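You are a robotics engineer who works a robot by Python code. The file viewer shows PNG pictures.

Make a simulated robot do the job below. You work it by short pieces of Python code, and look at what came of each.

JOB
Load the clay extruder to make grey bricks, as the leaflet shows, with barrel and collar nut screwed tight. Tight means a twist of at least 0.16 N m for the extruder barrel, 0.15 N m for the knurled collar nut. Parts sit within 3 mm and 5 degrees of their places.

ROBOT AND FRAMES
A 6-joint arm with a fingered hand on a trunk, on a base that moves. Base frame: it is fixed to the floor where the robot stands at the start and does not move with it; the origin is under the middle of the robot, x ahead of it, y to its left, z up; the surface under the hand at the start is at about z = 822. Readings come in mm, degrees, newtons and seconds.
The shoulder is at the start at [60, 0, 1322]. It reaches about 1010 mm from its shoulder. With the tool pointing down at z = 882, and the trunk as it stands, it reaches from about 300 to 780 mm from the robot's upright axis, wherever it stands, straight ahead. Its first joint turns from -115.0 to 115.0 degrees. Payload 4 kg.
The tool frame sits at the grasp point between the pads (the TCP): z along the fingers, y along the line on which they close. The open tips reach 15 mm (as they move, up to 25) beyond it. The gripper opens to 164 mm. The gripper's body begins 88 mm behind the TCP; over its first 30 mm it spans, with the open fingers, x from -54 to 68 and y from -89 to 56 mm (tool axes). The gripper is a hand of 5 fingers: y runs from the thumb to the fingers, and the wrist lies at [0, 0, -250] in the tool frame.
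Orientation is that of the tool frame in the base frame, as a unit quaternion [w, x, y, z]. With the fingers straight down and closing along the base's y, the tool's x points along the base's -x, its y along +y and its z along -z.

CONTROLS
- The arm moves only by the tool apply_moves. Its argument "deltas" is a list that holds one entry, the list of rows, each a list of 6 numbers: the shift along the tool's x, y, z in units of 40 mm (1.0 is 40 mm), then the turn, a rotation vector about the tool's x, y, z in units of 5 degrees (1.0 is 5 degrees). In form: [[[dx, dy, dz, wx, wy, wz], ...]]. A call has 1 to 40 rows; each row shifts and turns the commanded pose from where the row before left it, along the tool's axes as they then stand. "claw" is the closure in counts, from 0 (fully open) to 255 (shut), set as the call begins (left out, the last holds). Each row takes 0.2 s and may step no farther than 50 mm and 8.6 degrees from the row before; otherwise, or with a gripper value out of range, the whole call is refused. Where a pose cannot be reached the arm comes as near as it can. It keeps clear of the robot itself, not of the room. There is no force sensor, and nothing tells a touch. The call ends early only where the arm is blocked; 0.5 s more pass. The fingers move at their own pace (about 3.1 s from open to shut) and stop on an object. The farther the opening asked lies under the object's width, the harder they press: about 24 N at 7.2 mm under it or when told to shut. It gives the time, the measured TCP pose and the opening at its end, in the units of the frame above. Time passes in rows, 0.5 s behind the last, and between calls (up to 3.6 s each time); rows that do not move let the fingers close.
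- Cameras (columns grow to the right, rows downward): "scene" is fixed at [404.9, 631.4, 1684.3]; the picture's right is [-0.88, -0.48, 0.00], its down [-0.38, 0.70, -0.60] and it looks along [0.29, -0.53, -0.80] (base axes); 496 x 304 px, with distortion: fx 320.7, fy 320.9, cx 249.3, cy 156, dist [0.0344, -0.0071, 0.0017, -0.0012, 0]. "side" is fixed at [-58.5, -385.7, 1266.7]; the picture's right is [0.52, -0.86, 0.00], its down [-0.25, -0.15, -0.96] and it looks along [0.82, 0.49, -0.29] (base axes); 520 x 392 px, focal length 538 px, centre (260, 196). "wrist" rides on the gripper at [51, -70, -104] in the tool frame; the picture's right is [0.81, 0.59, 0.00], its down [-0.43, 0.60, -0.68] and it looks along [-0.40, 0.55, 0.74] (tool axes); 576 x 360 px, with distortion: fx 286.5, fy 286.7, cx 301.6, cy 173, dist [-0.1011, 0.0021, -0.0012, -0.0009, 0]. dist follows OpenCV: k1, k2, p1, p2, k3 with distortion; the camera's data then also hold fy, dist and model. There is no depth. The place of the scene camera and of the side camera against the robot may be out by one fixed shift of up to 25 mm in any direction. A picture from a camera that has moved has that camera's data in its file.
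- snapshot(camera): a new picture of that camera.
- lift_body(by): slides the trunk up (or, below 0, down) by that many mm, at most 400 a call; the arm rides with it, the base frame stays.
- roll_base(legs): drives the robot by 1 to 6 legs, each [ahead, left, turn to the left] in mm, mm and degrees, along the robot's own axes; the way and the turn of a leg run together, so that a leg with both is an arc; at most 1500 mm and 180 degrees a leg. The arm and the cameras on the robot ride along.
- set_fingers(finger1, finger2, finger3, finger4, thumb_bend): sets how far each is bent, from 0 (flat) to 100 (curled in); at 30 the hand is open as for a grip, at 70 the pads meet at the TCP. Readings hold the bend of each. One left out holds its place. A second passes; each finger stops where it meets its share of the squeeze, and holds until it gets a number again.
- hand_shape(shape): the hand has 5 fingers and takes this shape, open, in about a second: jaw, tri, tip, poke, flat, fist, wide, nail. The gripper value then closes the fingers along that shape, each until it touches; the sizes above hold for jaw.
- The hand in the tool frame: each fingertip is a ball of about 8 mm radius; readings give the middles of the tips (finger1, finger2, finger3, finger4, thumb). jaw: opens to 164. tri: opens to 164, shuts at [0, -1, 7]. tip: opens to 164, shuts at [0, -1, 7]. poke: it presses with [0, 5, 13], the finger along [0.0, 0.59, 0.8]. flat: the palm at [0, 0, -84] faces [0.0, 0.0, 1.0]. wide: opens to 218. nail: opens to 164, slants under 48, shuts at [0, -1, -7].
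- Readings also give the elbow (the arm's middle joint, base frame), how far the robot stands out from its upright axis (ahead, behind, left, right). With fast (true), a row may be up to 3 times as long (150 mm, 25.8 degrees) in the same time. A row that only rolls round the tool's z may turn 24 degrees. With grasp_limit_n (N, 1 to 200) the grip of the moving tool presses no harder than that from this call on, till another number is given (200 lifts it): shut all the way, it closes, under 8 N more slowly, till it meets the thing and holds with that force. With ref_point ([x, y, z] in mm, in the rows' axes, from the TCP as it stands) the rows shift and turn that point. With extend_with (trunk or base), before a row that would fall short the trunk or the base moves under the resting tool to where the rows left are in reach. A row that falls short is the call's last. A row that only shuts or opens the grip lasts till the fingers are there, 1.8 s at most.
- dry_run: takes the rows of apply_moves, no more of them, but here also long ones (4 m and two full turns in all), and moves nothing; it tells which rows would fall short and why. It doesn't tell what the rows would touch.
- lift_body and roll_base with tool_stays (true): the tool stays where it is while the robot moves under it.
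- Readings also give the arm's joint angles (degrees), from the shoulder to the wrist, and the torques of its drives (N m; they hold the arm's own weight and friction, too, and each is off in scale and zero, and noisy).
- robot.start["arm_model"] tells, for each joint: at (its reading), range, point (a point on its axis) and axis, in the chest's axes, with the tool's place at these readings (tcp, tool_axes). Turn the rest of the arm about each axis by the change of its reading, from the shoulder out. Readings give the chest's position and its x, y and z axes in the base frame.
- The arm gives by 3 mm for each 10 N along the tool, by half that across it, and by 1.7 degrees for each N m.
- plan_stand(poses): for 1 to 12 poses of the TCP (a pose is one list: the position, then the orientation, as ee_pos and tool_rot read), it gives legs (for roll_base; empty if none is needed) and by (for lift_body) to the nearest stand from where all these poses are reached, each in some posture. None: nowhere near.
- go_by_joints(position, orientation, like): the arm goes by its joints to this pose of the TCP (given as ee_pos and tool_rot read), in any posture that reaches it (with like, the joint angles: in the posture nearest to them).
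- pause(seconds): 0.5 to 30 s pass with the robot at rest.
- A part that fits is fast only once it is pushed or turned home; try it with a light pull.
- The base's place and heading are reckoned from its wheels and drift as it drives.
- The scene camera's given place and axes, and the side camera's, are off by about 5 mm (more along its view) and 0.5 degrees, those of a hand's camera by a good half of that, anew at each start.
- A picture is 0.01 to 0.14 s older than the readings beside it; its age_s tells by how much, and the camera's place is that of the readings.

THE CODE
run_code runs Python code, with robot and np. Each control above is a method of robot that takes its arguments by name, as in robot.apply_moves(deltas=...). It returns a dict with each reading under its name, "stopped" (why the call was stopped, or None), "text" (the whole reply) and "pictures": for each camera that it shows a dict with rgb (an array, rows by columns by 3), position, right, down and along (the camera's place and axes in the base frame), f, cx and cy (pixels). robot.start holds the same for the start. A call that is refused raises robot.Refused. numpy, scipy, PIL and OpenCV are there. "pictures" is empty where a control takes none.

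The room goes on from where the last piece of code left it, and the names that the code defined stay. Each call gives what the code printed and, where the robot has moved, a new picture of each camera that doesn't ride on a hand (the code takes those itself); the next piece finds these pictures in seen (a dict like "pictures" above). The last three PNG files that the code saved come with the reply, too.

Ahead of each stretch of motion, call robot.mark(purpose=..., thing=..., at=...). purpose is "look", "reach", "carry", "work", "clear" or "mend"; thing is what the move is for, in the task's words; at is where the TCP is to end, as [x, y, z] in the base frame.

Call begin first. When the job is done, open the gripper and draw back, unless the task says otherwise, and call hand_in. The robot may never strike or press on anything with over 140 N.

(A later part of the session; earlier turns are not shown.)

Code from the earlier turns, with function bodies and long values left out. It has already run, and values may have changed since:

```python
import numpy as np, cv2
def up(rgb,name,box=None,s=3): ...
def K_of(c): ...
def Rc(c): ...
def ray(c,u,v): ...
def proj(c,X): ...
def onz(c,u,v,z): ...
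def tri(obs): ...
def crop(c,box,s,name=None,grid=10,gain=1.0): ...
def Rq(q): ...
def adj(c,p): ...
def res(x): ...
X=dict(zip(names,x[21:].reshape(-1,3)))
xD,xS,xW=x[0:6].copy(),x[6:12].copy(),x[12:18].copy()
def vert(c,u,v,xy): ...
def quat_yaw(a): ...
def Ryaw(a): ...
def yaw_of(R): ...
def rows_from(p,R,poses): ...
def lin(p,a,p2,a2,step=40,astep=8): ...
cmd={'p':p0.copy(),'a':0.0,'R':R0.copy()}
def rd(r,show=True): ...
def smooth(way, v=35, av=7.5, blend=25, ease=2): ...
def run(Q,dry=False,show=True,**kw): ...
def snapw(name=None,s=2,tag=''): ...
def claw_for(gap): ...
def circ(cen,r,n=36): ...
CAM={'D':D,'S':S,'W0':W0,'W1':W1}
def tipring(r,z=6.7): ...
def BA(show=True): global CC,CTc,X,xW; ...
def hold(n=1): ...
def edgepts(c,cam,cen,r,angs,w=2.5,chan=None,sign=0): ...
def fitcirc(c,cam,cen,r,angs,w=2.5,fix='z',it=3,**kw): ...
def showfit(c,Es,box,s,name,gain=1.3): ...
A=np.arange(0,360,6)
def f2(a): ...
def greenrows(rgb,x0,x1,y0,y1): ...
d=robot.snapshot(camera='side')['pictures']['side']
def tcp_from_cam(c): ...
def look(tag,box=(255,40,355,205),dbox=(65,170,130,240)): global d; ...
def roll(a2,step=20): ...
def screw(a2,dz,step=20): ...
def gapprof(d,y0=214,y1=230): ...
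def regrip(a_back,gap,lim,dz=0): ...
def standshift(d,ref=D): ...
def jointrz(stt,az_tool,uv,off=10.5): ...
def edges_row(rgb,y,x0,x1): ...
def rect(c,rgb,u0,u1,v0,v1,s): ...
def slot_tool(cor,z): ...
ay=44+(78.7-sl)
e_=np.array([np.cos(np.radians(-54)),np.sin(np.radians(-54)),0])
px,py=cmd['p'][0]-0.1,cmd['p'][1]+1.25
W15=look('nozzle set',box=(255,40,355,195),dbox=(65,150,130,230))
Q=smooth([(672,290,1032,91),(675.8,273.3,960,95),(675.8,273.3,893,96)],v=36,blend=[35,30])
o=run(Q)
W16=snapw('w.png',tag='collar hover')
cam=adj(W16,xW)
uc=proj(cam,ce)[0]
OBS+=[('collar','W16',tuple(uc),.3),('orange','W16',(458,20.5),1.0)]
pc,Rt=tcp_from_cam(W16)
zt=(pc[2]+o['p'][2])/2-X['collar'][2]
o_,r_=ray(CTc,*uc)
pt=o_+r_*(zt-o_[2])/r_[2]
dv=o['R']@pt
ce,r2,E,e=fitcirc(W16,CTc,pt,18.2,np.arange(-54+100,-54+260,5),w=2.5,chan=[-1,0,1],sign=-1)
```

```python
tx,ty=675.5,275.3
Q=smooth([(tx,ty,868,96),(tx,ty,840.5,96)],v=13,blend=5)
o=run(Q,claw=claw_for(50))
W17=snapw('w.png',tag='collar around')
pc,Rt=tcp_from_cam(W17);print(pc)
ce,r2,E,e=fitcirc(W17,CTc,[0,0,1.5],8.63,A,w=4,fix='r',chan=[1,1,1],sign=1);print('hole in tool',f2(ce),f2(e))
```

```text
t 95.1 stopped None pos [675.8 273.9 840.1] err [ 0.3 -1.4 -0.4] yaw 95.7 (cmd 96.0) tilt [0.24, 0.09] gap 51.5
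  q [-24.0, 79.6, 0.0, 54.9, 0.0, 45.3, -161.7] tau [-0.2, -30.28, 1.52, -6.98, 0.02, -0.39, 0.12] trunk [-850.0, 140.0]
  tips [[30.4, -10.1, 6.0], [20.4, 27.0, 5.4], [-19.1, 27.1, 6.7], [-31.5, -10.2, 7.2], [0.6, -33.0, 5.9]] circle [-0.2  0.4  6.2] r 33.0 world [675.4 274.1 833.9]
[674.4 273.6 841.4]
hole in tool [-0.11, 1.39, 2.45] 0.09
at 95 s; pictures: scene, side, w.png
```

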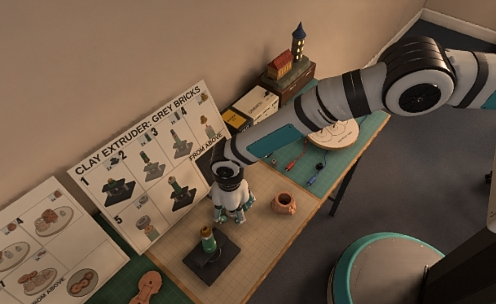

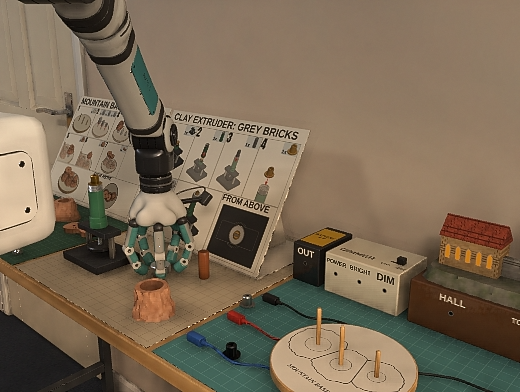

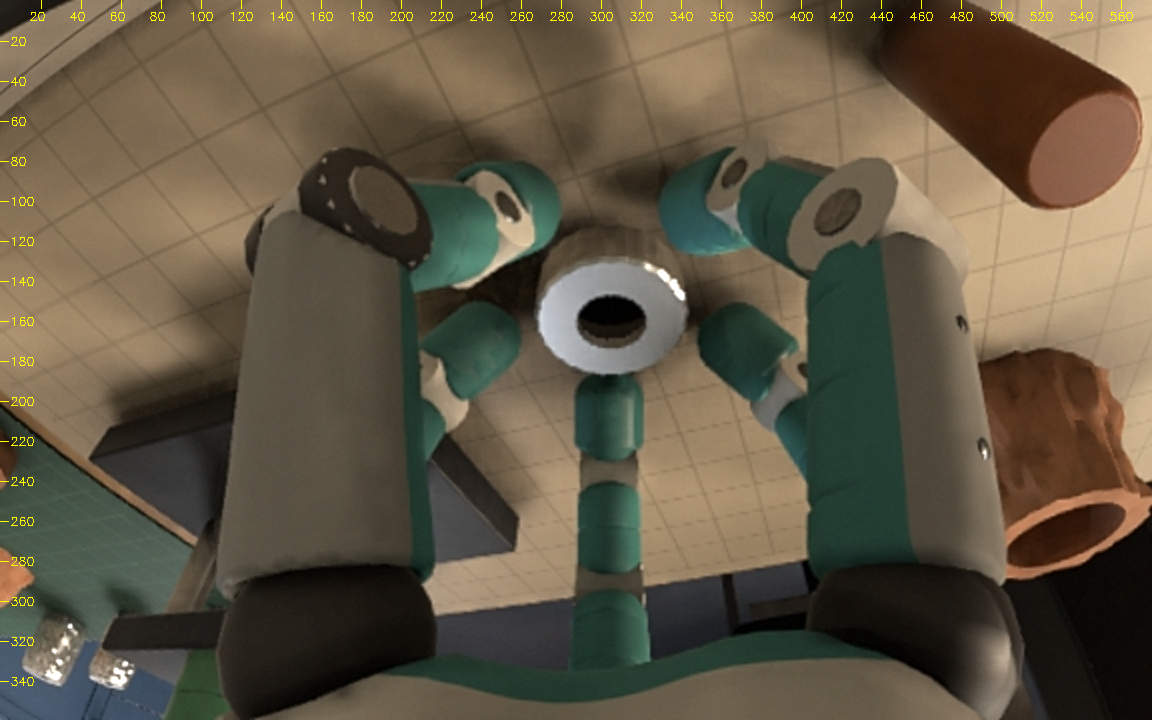

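```python
tx,ty=674.6,275.3
o=run(np.array([[tx,ty,839.0,96]]),show=False)
o=run(hold(1),claw=255,grasp_limit_n=12)
W18=snapw('w.png',tag='collar held')
crop(W18,(250,100,360,200),10,'a.png',gain=1.3)
ce,r2,E,e=fitcirc(W18,CTc,[0,0.5,1],8.63,A,w=4,fix='r',chan=[1,1,1],sign=1);print('hole in tool',f2(ce),f2(e),tcp_from_cam(W18)[0])
```

```text
t 96.9 stopped None pos [674.3 273.5 838.1] err [-0.3 -1.8 -0.9] yaw 95.7 (cmd 96.0) tilt [0.24, 0.09] gap 34.7
  q [-24.0, 79.6, 0.0, 55.0, 0.0, 45.0, -161.7] tau [0.37, -31.25, 1.13, -7.23, -0.04, -0.38, 0.08] trunk [-850.0, 140.0]
  tips [[23.5, -7.6, 6.5], [14.5, 20.2, 6.1], [-14.4, 19.1, 6.7], [-21.8, -7.0, 5.8], [0.1, -23.2, 6.3]] circle [0.9 0.6 6.3] r 23.9 world [673.8 272.5 831.8]
hole in tool [1.04, 0.58, -0.61] 0.07 [674.3 274.1 838.4]
at 97 s; pictures: scene, side, w.png, a.png
```

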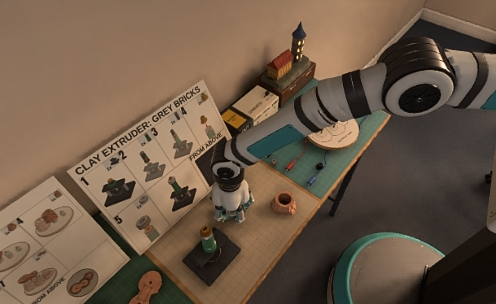

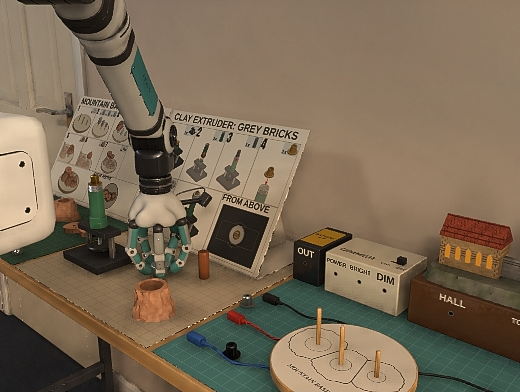

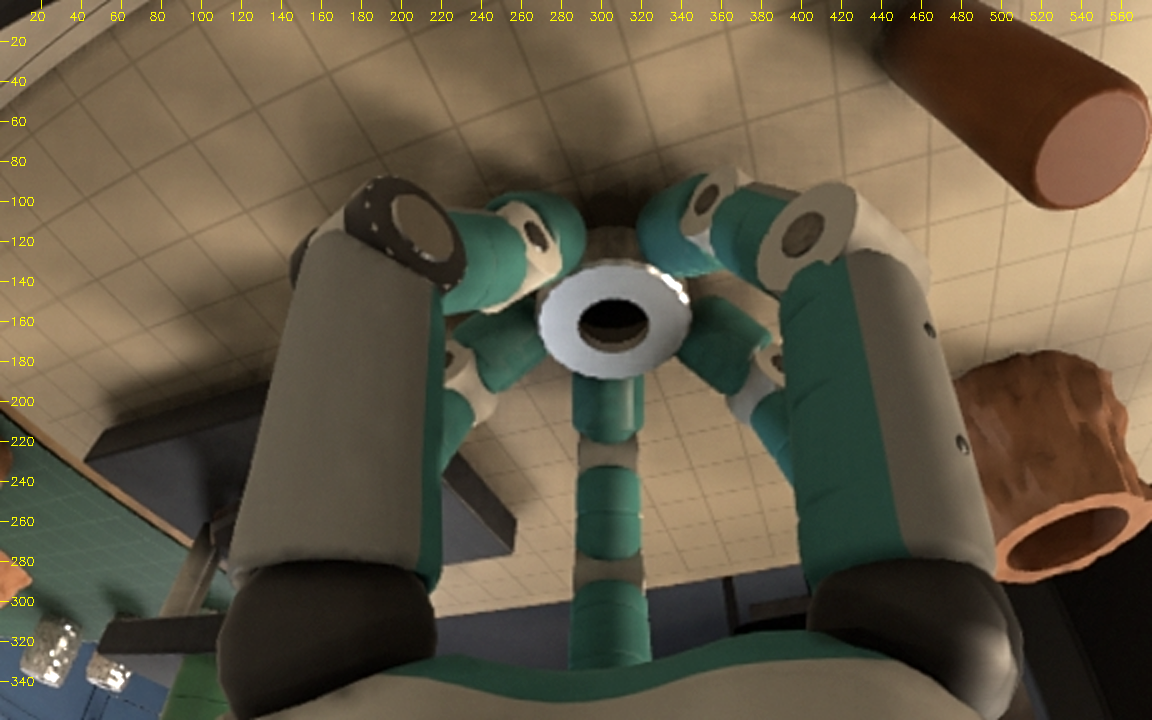

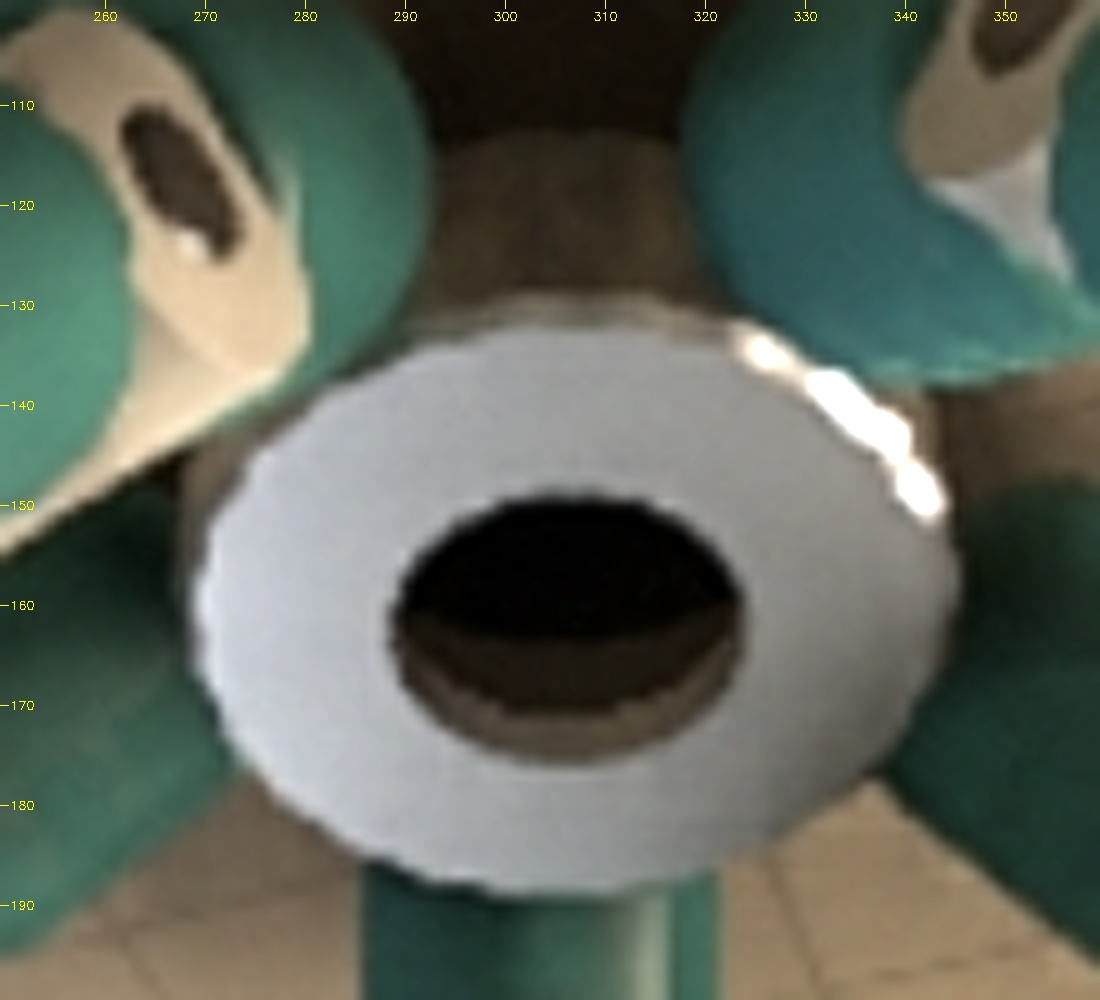

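```python
cof=np.array([0.9,0.7,0]);off=Ryaw(108)@cof;print(off)
px,py=655.3-off[0],414.0-off[1]
robot.mark(purpose='carry',thing='knurled collar nut',at=[px,py,992])
Q=smooth([(tx,ty,960,98),(670,300,1062,103),(px,py,1064,108)],v=38,blend=[50,40]);print(Q,run(Q,dry=True))
o=run(Q)
W19=look('collar over nozzle',box=(255,40,355,195),dbox=(65,125,130,205))
ce,r2,E,e=fitcirc(W19,CTc,[0.9,0.7,0],8.63,A,w=4,fix='r',chan=[1,1,1],sign=1);print('hole in tool',f2(ce),f2(e))
crop(W19,(275,60,335,125),14,'a.png',gain=1.4)
```

```text
[-0.4 -1.1  0. ]
[[ 674.6  275.3  851.2   96.2]
 [ 674.6  275.3  875.7   96.6]
 [ 674.6  275.3  912.5   97.2]
 [ 674.3  277.1  949.2   98.1]
 [ 673.3  282.2  985.5   99.3]
 [ 671.8  290.2 1021.4  101. ]
 [ 669.2  307.8 1052.6  103. ]
 [ 664.8  342.2 1062.7  104.8]
 [ 660.2  378.6 1063.4  106.4]
 [ 657.2  402.9 1063.8  107.5]
 [ 655.7  415.1 1064.   108. ]] every row is in reach
fingertips at the last pose, as now bent (base frame): [[670.0, 394.0, 1057.0], [640.0, 394.0, 1057.0], [632.0, 422.0, 1057.0], [655.0, 437.0, 1057.0], [678.0, 422.0, 1057.0]]
t 99.7 stopped None pos [ 654.7  415.7 1062.4] err [-1.   0.6 -1.6] yaw 107.7 (cmd 108.0) tilt [-0.2, -0.28] gap 34.4
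  q [-35.0, 64.7, 0.0, 48.3, -0.2, 67.2, -162.6] tau [0.42, -31.49, 0.76, -8.54, 0.11, -0.45, -0.04] trunk [-850.0, 140.0]
  tips [[23.5, -7.6, 6.5], [14.5, 20.2, 6.1], [-14.4, 19.1, 6.7], [-21.8, -7.0, 5.8], [0.1, -23.2, 6.3]] circle [0.9 0.6 6.3] r 23.9 world [ 654.4  414.6 1056.1]
  tcp by cam [ 653.7  416.7 1063. ] err [-2.   1.7 -1. ] yaw 107.65 [-0.23, -0.42]
hole in tool [1.36, 0.06, -1.21] 0.13
at 100 s; pictures: scene, side, look.png, a.png
```

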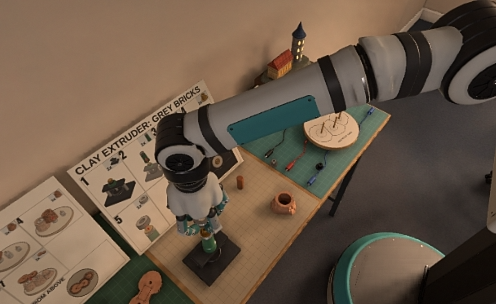

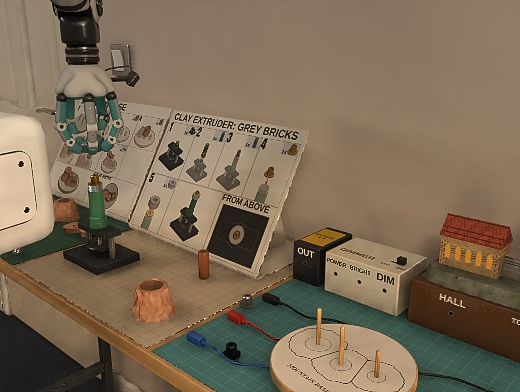

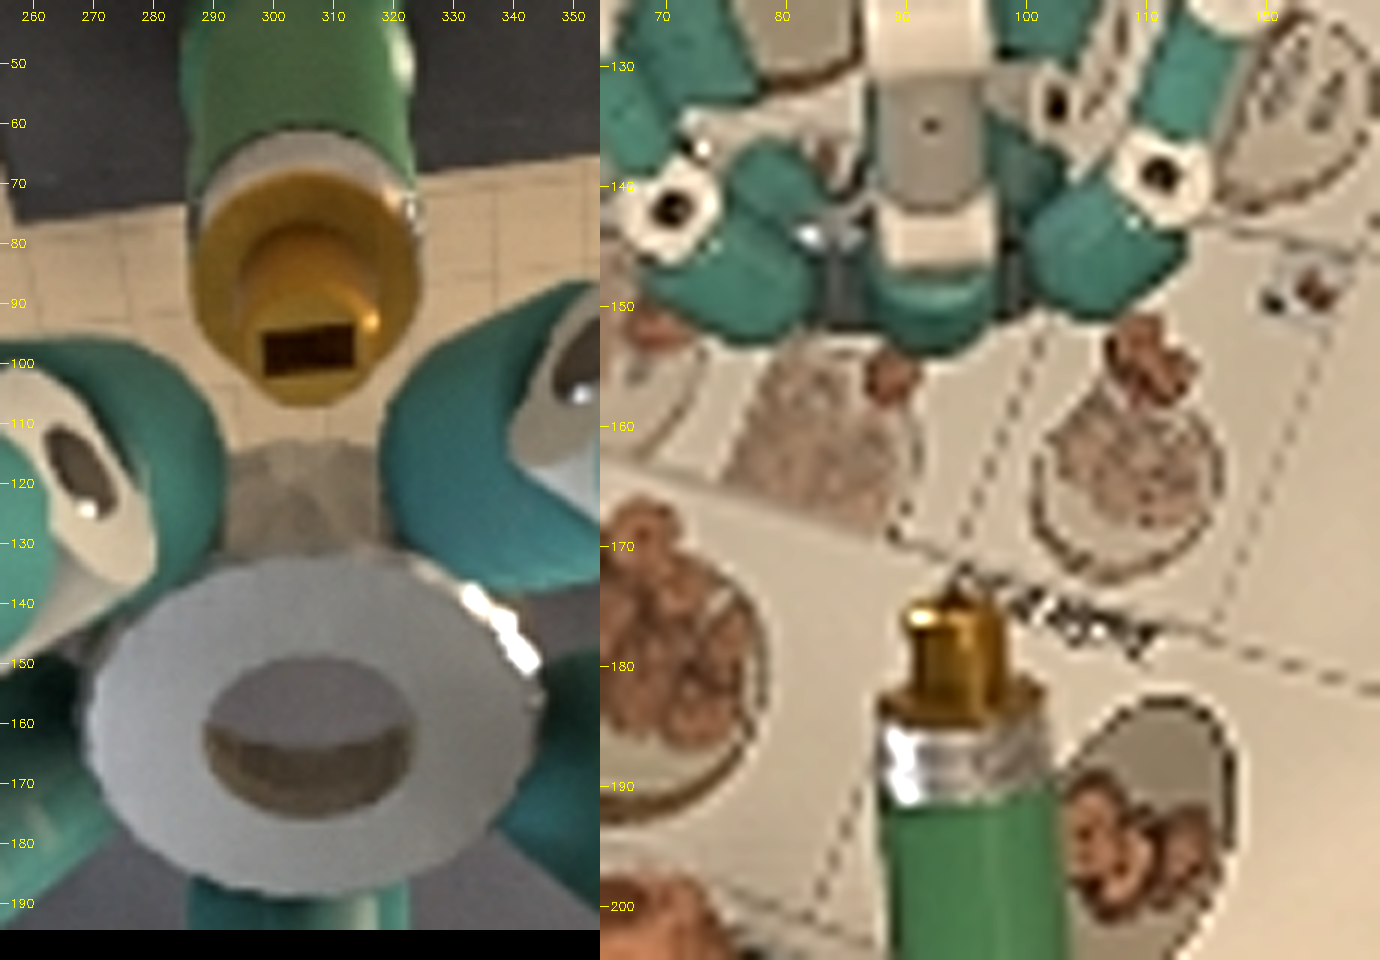

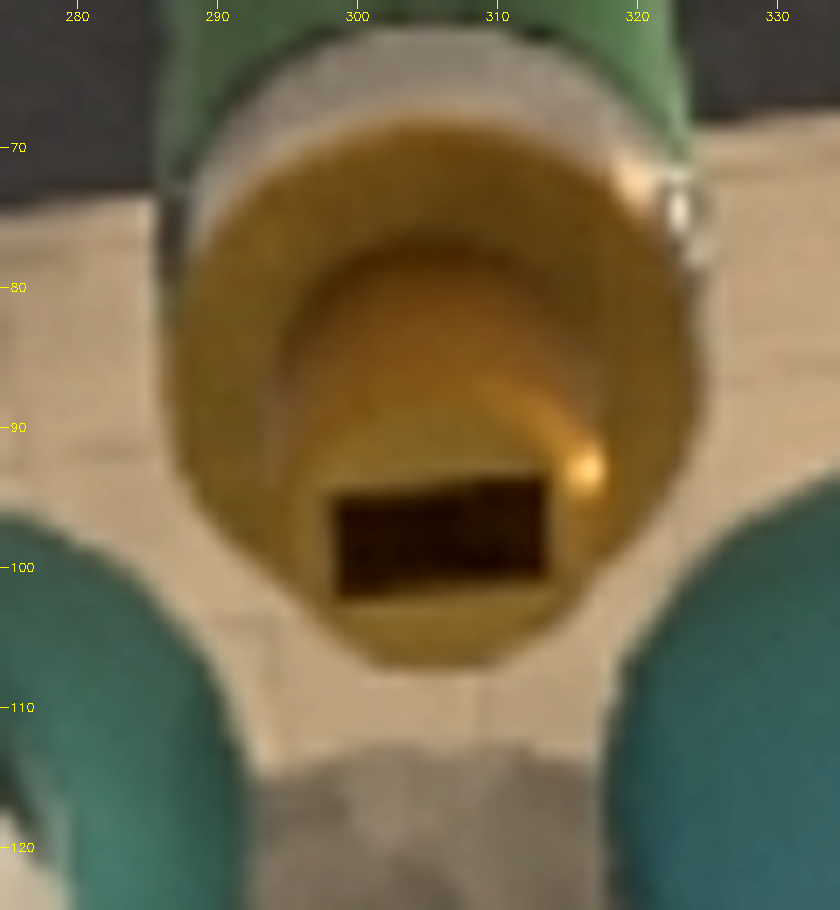

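```python
for zt in (61,62,63):
    pt=onz(CTc,306.1,97.9,zt);print(zt,f2(pt),f2(o['R']@pt))
for z in (-1,0,1):
    ce,r2,E,e=fitcirc(W19,CTc,[0.9,0.7,z],8.63,A,w=3,fix='zr',chan=[1,1,1],sign=1);print('hole',f2(ce),f2(e),f2(o['R']@ce))
cor=[((x+.0)/14-.5+275,(y+.0)/14-.5+60) for x,y in [(333,493),(547,476),(550,578),(337,600)]]
cn,vs=slot_tool(cor,62);vw=o['R']@vs;print('slot',np.degrees(np.arctan2(vw[1],vw[0])),np.linalg.norm(vs))
print(tri([(adj(W19,xW),306.1,97.9),(adj(W15,xW),308.4,123.6)]),onz(adj(W15,xW),308.4,123.6,1000.7),onz(adj(W19,xW),306.1,97.9,1000.7))
```

```text
61 [2.97, -0.6, 61.0] [1.25, -2.94, -60.99]
62 [2.67, -0.16, 62.0] [0.74, -2.8, -61.99]
63 [2.38, 0.29, 63.0] [0.22, -2.66, -62.99]
hole [1.26, 0.21, -1.0] 0.13 [0.18, -1.26, 1.01]
hole [0.75, 0.91, 0.0] 0.16 [-0.64, -0.99, 0.01]
hole [0.25, 1.6, 1.0] 0.21 [-1.46, -0.73, -0.99]
slot 77.62592846840471 9.883576841899657
(array([653.6, 414. , 999.6]), [0.0, 0.0]) [ 654.1  413.6 1000.7] [ 654.2  413.9 1000.7]
at 100 s; pictures: none, as the robot has not moved
```

```python
px,py=cmd['p'][0]+0.6,cmd['p'][1]-1.65
Q=np.array([[px,py,z,108] for z in (1058,1046,1033,1022,1014,1009,1007)])
o=run(Q)
W20=look('collar at stem',box=(255,40,355,195),dbox=(65,145,130,225))
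crop(W20,(280,140,335,185),18,'a.png',gain=1.7)
```

```text
t 101.5 stopped None pos [ 656.4  412.2 1004.4] err [ 0.1 -1.2 -2.6] yaw 107.7 (cmd 108.0) tilt [0.19, -0.14] gap 34.4
  q [-34.7, 69.7, 0.0, 47.6, -0.2, 62.6, -162.8] tau [0.44, -32.29, 1.08, -8.11, -0.04, -0.47, 0.07] trunk [-850.0, 140.0]
  tips [[23.5, -7.6, 6.5], [14.5, 20.2, 6.1], [-14.4, 19.1, 6.7], [-21.8, -7.0, 5.8], [0.1, -23.2, 6.3]] circle [0.9 0.6 6.3] r 23.9 world [656.1 411.1 998.1]
  tcp by cam [ 655.4  412.1 1004.9] err [-0.9 -1.3 -2.1] yaw 107.60 [0.1, -0.25]
at 101 s; pictures: scene, side, look.png, a.png
```

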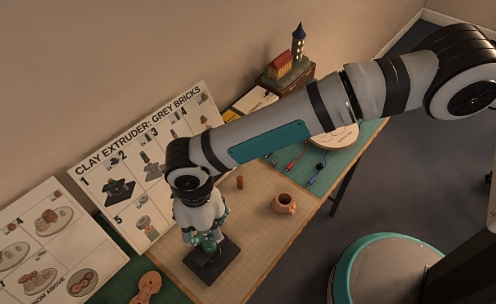

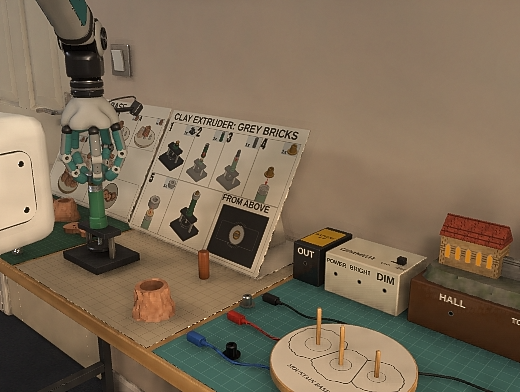

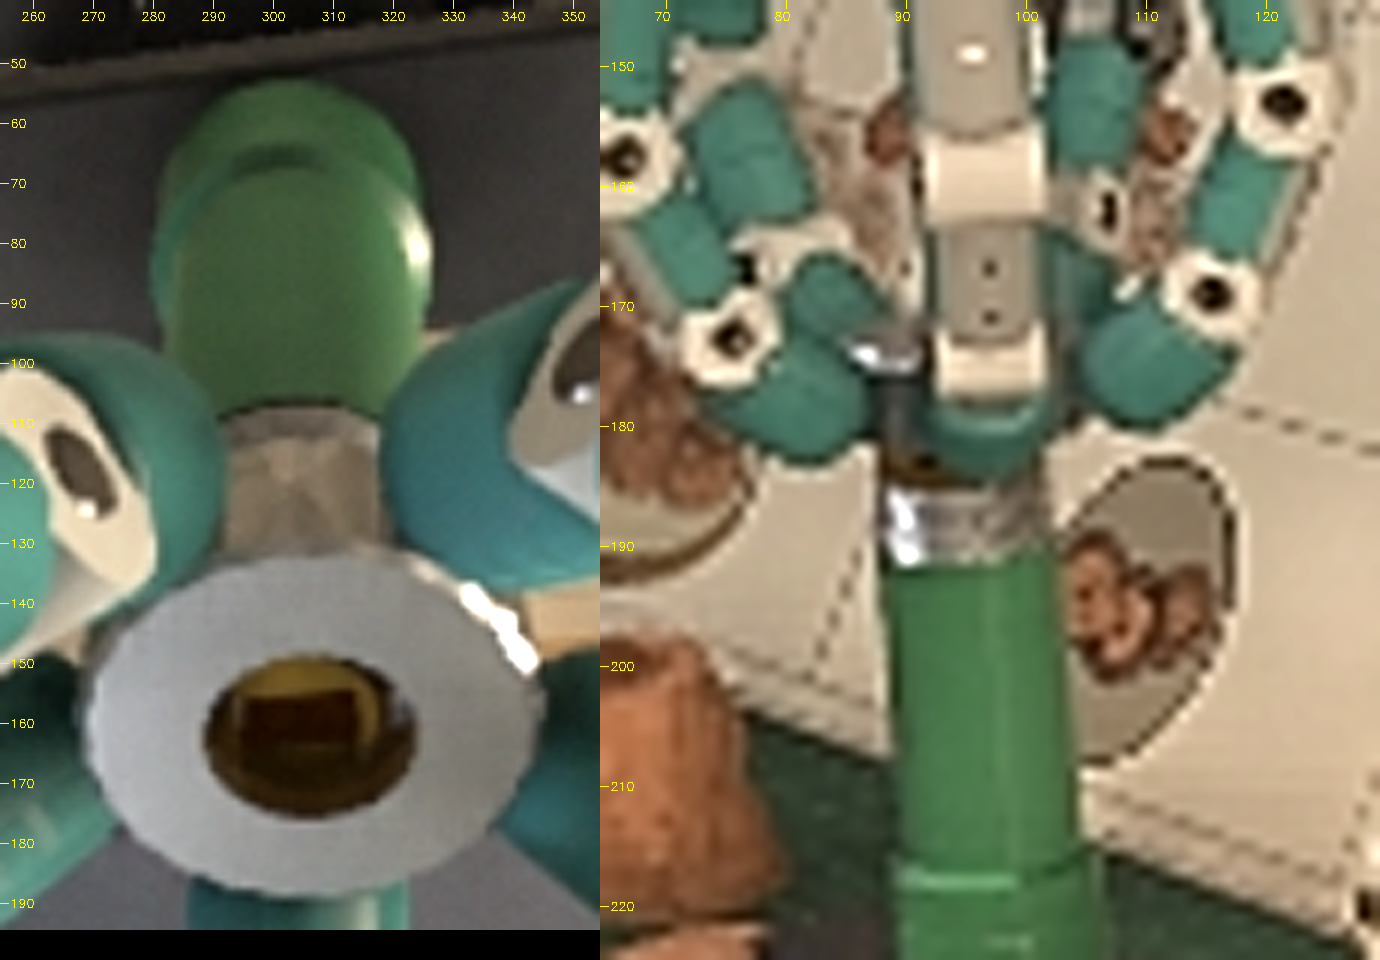

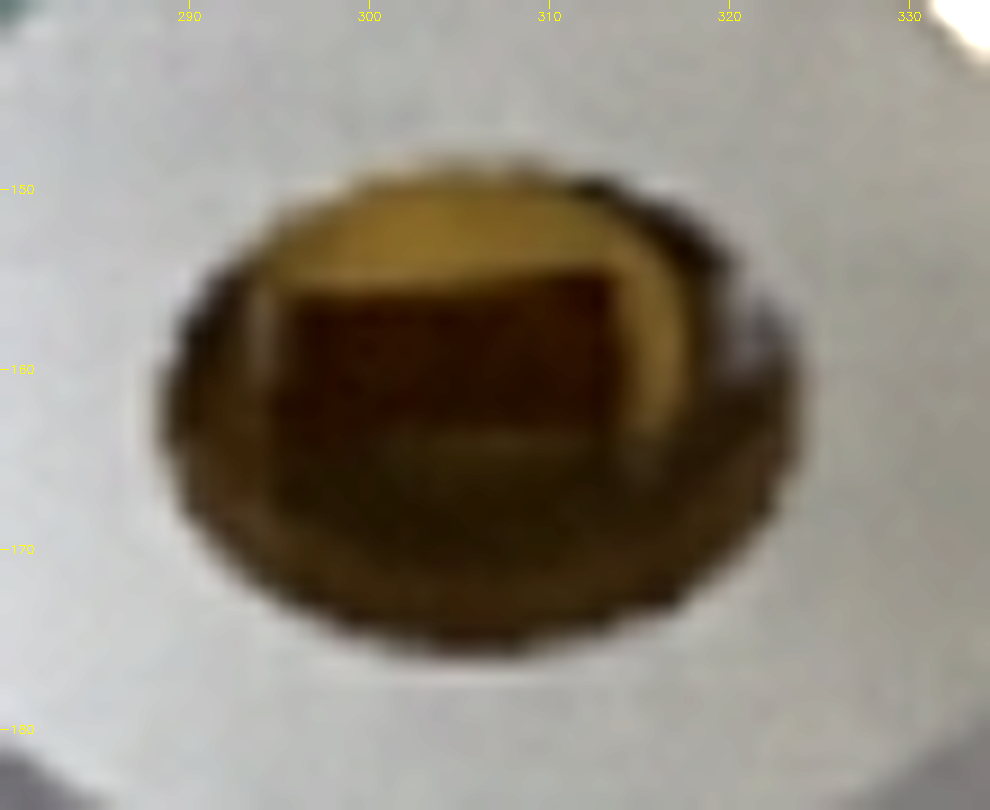

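```python
h=np.array([0.9,0.7,0])
for zt in (3.5,4.3,5):
    pt=onz(CTc,304.4,159.4,zt);print(zt,f2(pt),f2(o['R']@(pt-h)))
# barrel's foot ring and the green/silver line give the axis as well
for zz_,r_,an in ((1004.6-970.5,14.2,25),):
    ce,r2,E,e=fitcirc(W20,CTc,[-1,1,zz_],r_,np.arange(-54-an,-54+an,5),w=3,fix='zr',chan=[1,0,1],sign=-1);print(f2(ce),f2(e))
# compare with picture at W19: same features
print('W19 line',f2(fitcirc(W19,CTc,[2.6,0,1062.7-970.5],14.2,np.arange(-54-50,-54+50,5),w=3,fix='zr',chan=[1,0,1],sign=-1)[0]))
for Wk,z0 in ((W19,1062.7),(W20,1004.6)):
    ce,r2,E,e=fitcirc(Wk,CTc,[1,0,z0-897],17.3,np.arange(-54-60,-54+61,5),w=4,fix='zr',chan=[-1,2,-1],sign=-1);print('seat',f2(ce),f2(e))
crop(d,(78,168,112,196),28,'a.png',gain=1.5)
```

```text
3.5 [-0.32, 0.97, 3.5] [-0.61, 1.07, -3.5]
4.3 [-0.7, 1.52, 4.3] [-1.25, 1.27, -4.31]
5 [-1.03, 2.0, 5.0] [-1.81, 1.44, -5.01]
[-1.43, 3.13, 34.1] 0.12
W19 line [1.63, 1.53, 92.2]
seat [1.7, 0.54, 165.7] 0.15
seat [-1.4, 2.58, 107.6] 0.18
at 101 s; pictures: a.png
```

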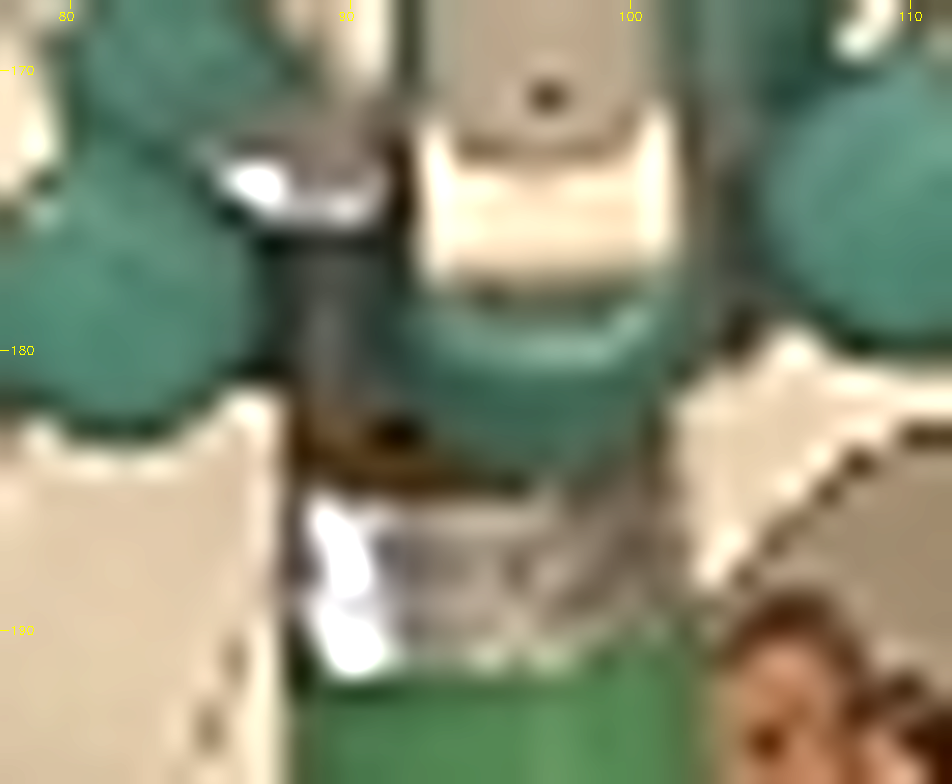

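```python
px,py=px-1.45,py+1.35
Q=np.array([[px,py,z,108] for z in (1006.8,1006)])
o=run(Q)
W21=look('collar at stem 2',box=(255,40,355,195),dbox=(65,145,130,225))
crop(W21,(280,140,335,185),18,'a.png',gain=1.7)
ce,r2,E,e=fitcirc(W21,CTc,[0,1.5,o['p'][2]-897],17.3,np.arange(-54-60,-54+61,5),w=4,fix='zr',chan=[-1,2,-1],sign=-1);print('seat',f2(ce),f2(e))
```

```text
t 102.3 stopped None pos [ 654.7  414.5 1005.1] err [-0.1 -0.3 -0.9] yaw 107.7 (cmd 108.0) tilt [0.19, -0.14] gap 34.4
  q [-34.9, 69.4, 0.0, 48.2, -0.2, 62.3, -162.7] tau [0.39, -32.04, 1.12, -8.41, -0.03, -0.45, 0.09] trunk [-850.0, 140.0]
  tips [[24.3, -7.3, 5.6], [13.6, 19.4, 6.1], [-14.4, 19.1, 6.7], [-21.8, -7.0, 5.8], [0.1, -23.2, 6.3]] circle [0.9 0.2 6.1] r 23.8 world [654.8 413.6 999. ]
  tcp by cam [ 653.4  413.7 1005.2] err [-1.4 -1.1 -0.8] yaw 107.67 [0.18, -0.21]
seat [0.13, 0.86, 108.1] 0.2
at 102 s; pictures: scene, side, look.png, a.png
```

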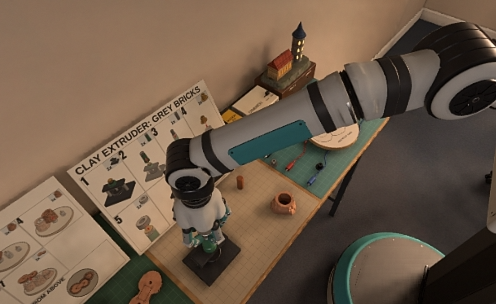

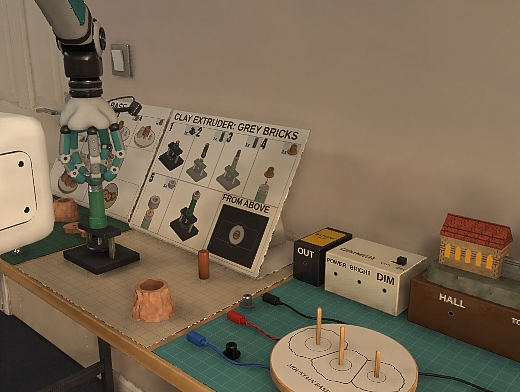

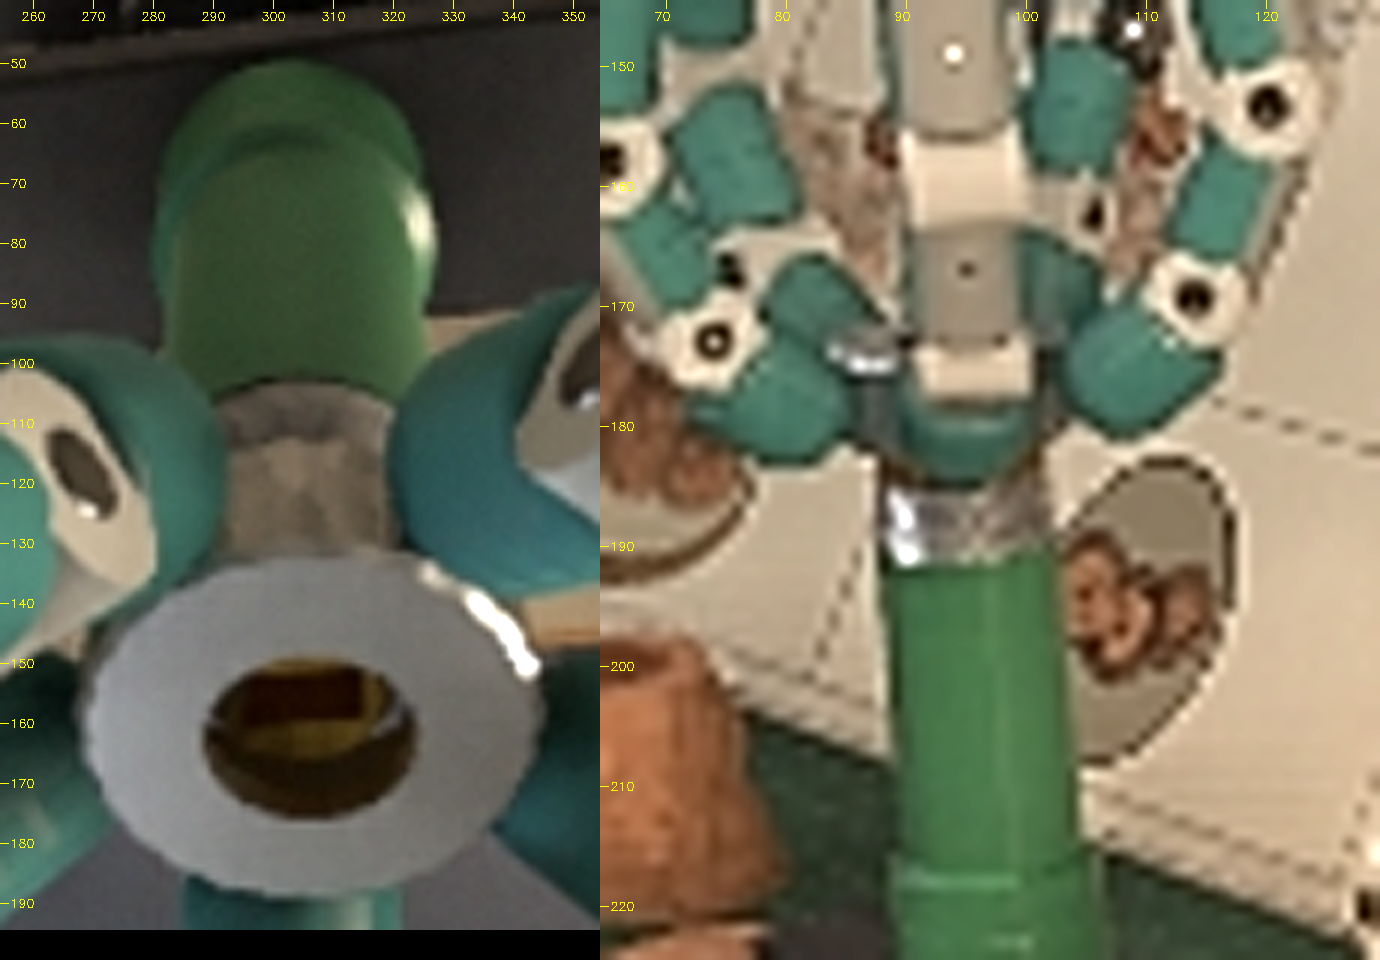

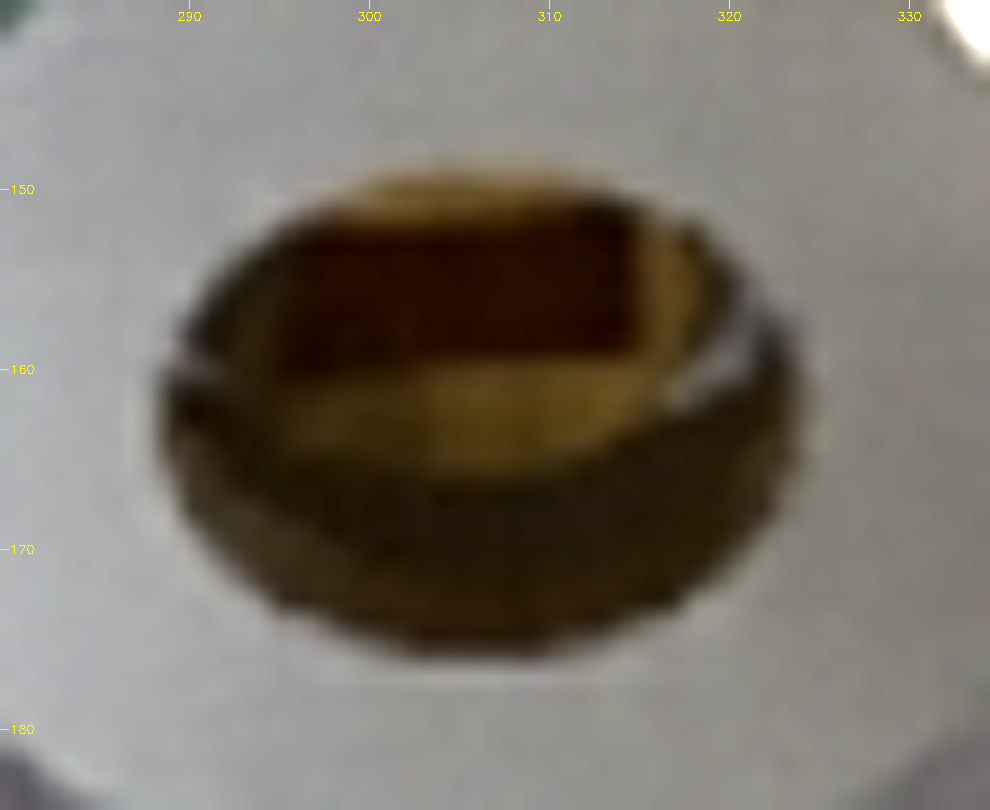

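```python
px+=0.3
Q=np.array([[px,py,z,108] for z in (1004.5,1003,1001,999,997,995.5,994)])
o=run(Q)
W22=look('collar on thread',box=(255,40,355,195),dbox=(65,145,130,225))
ce,r2,E,e=fitcirc(W22,CTc,[0.9,0.7,0],18.45,np.r_[np.arange(-54+100,-54+260,5)],w=3,fix='zr');print('collar in tool',f2(ce),f2(e))
ce,r2,E,e=fitcirc(W21,CTc,[0.9,0.7,0],18.45,np.r_[np.arange(-54+100,-54+260,5)],w=3,fix='zr');print('before',f2(ce),f2(e))
```

```text
t 104.0 stopped None pos [654.4 415.1 993.4] err [-0.7  0.3 -0.6] yaw 107.7 (cmd 108.0) tilt [0.02, -0.16] gap 34.3
  q [-34.9, 70.7, 0.0, 47.3, -0.2, 61.8, -162.7] tau [1.34, -33.24, 0.88, -8.92, -0.35, -0.71, 0.08] trunk [-850.0, 140.0]
  tips [[23.4, -7.7, 5.6], [15.0, 19.4, 5.8], [-14.4, 19.1, 6.7], [-21.8, -7.0, 5.8], [0.1, -23.2, 6.3]] circle [0.8 0.5 6. ] r 23.8 world [654.1 414.2 987.4]
  tcp by cam [654.  413.5 992.3] err [-1.1 -1.2 -1.7] yaw 107.69 [0.07, -0.28]
collar in tool [0.87, 0.54, 0.0] 0.2
before [0.89, 0.53, 0.0] 0.22
at 104 s; pictures: scene, side, look.png
```

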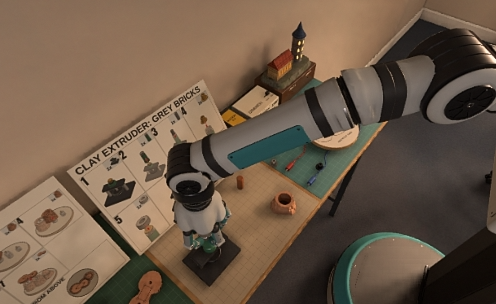

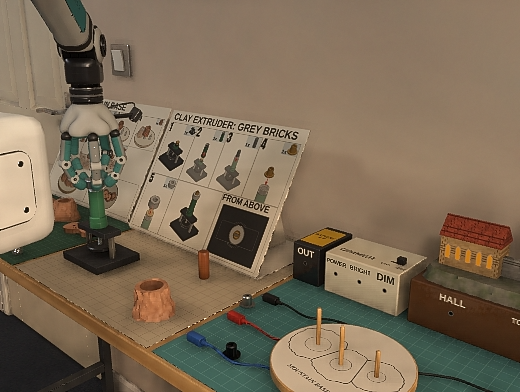

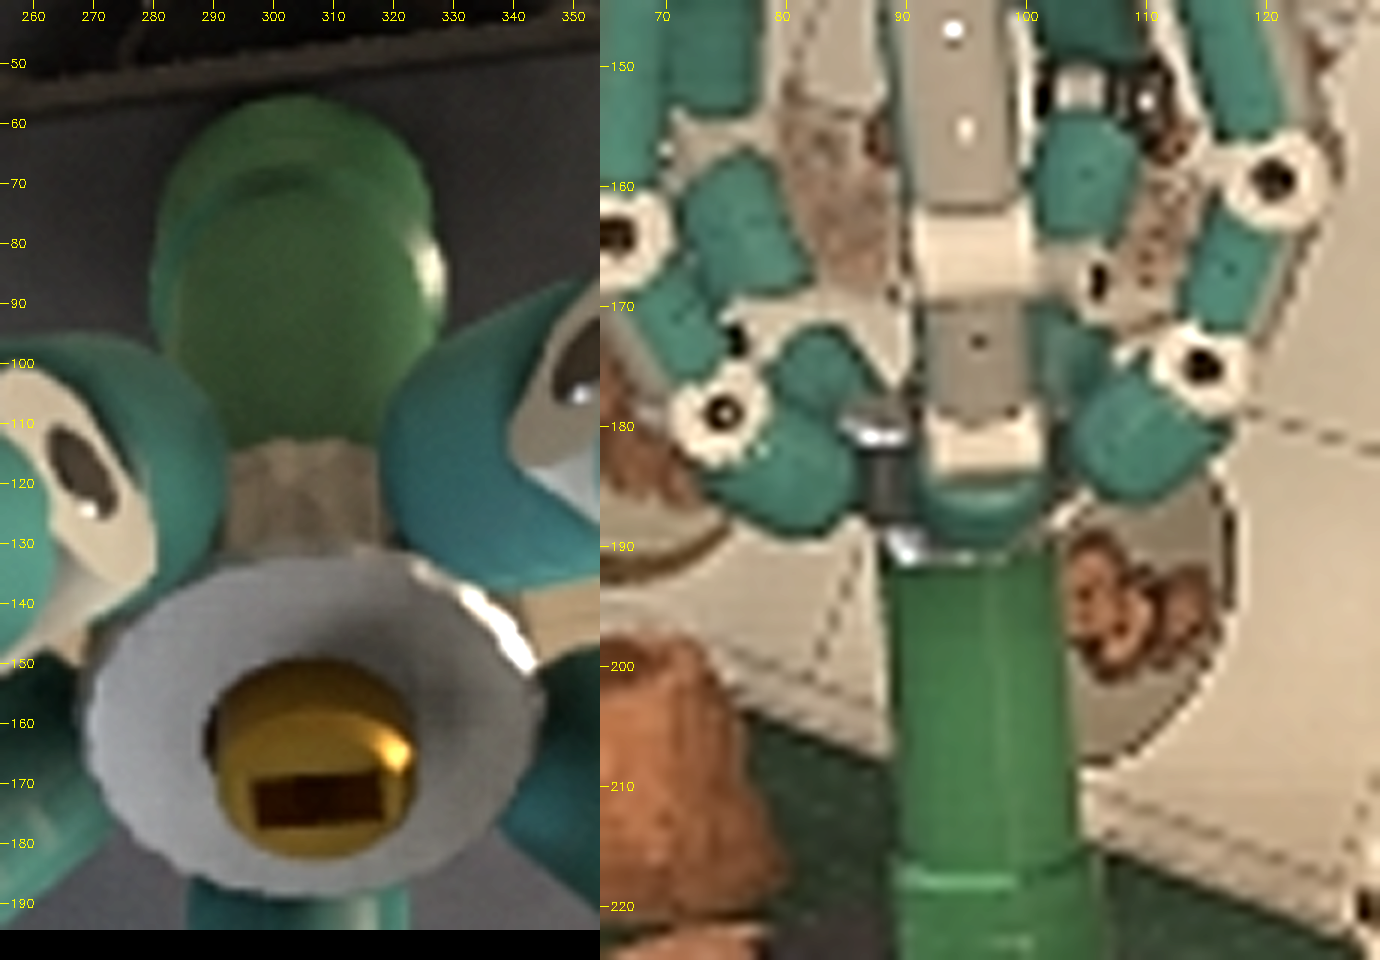

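```python
AXC=np.array([654.7,413.7])
def screwc(a2,dz,cof,step=20):
    am=(cmd['a']+a2)/2;p=np.r_[AXC-(Ryaw(am)@cof)[:2],cmd['p'][2]+dz];a=cmd['a']+np.sign(a2-cmd['a'])*min(8,abs(a2-cmd['a']))
    n=int(np.ceil(abs(a2-a)/step))
    return np.array([[*p,a]]+[[*p,a+(a2-a)*k/n] for k in range(1,n+1)])
robot.mark(purpose='work',thing='knurled collar nut',at=[654.7,413.7,988])
cof=np.array([0.9,0.55,0])
Q=np.array([[*(AXC-(Ryaw(a)@cof)[:2]),z,a] for z,a in ((993,108),(992,104),(991.3,97),(991,89),(991,81),(991,73),(991,65),(991,57),(991,49))])
o=run(Q)
W23=look('collar screw 1',box=(255,40,355,195),dbox=(65,145,130,225))
ce,r2,E,e=fitcirc(W23,CTc,[0.9,0.7,0],18.45,np.r_[np.arange(-54+100,-54+260,5)],w=3,fix='zr');print('collar in tool',f2(ce),f2(e))
```

```text
t 106.1 stopped None pos [655.9 413.7 991.7] err [ 0.2 -0.3  0.7] yaw 48.9 (cmd 49.0) tilt [0.0, 0.0] gap 34.5
  q [-34.8, 71.1, 0.0, 46.8, 0.0, 61.9, -104.1] tau [1.39, -28.31, 1.22, -6.9, -0.23, -0.49, -0.02] trunk [-850.0, 140.0]
  tips [[23.4, -7.7, 5.6], [15.0, 19.4, 5.8], [-14.4, 19.1, 6.7], [-21.8, -7.0, 5.8], [0.1, -23.2, 6.3]] circle [0.8 0.5 6. ] r 23.8 world [655.  413.4 985.7]
  tcp by cam [654.  412.9 991.9] err [-1.7 -1.1  0.9] yaw 48.80 [0.1, -0.04]
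collar in tool [0.8, 1.07, 0.0] 0.28
at 106 s; pictures: scene, side, look.png
```

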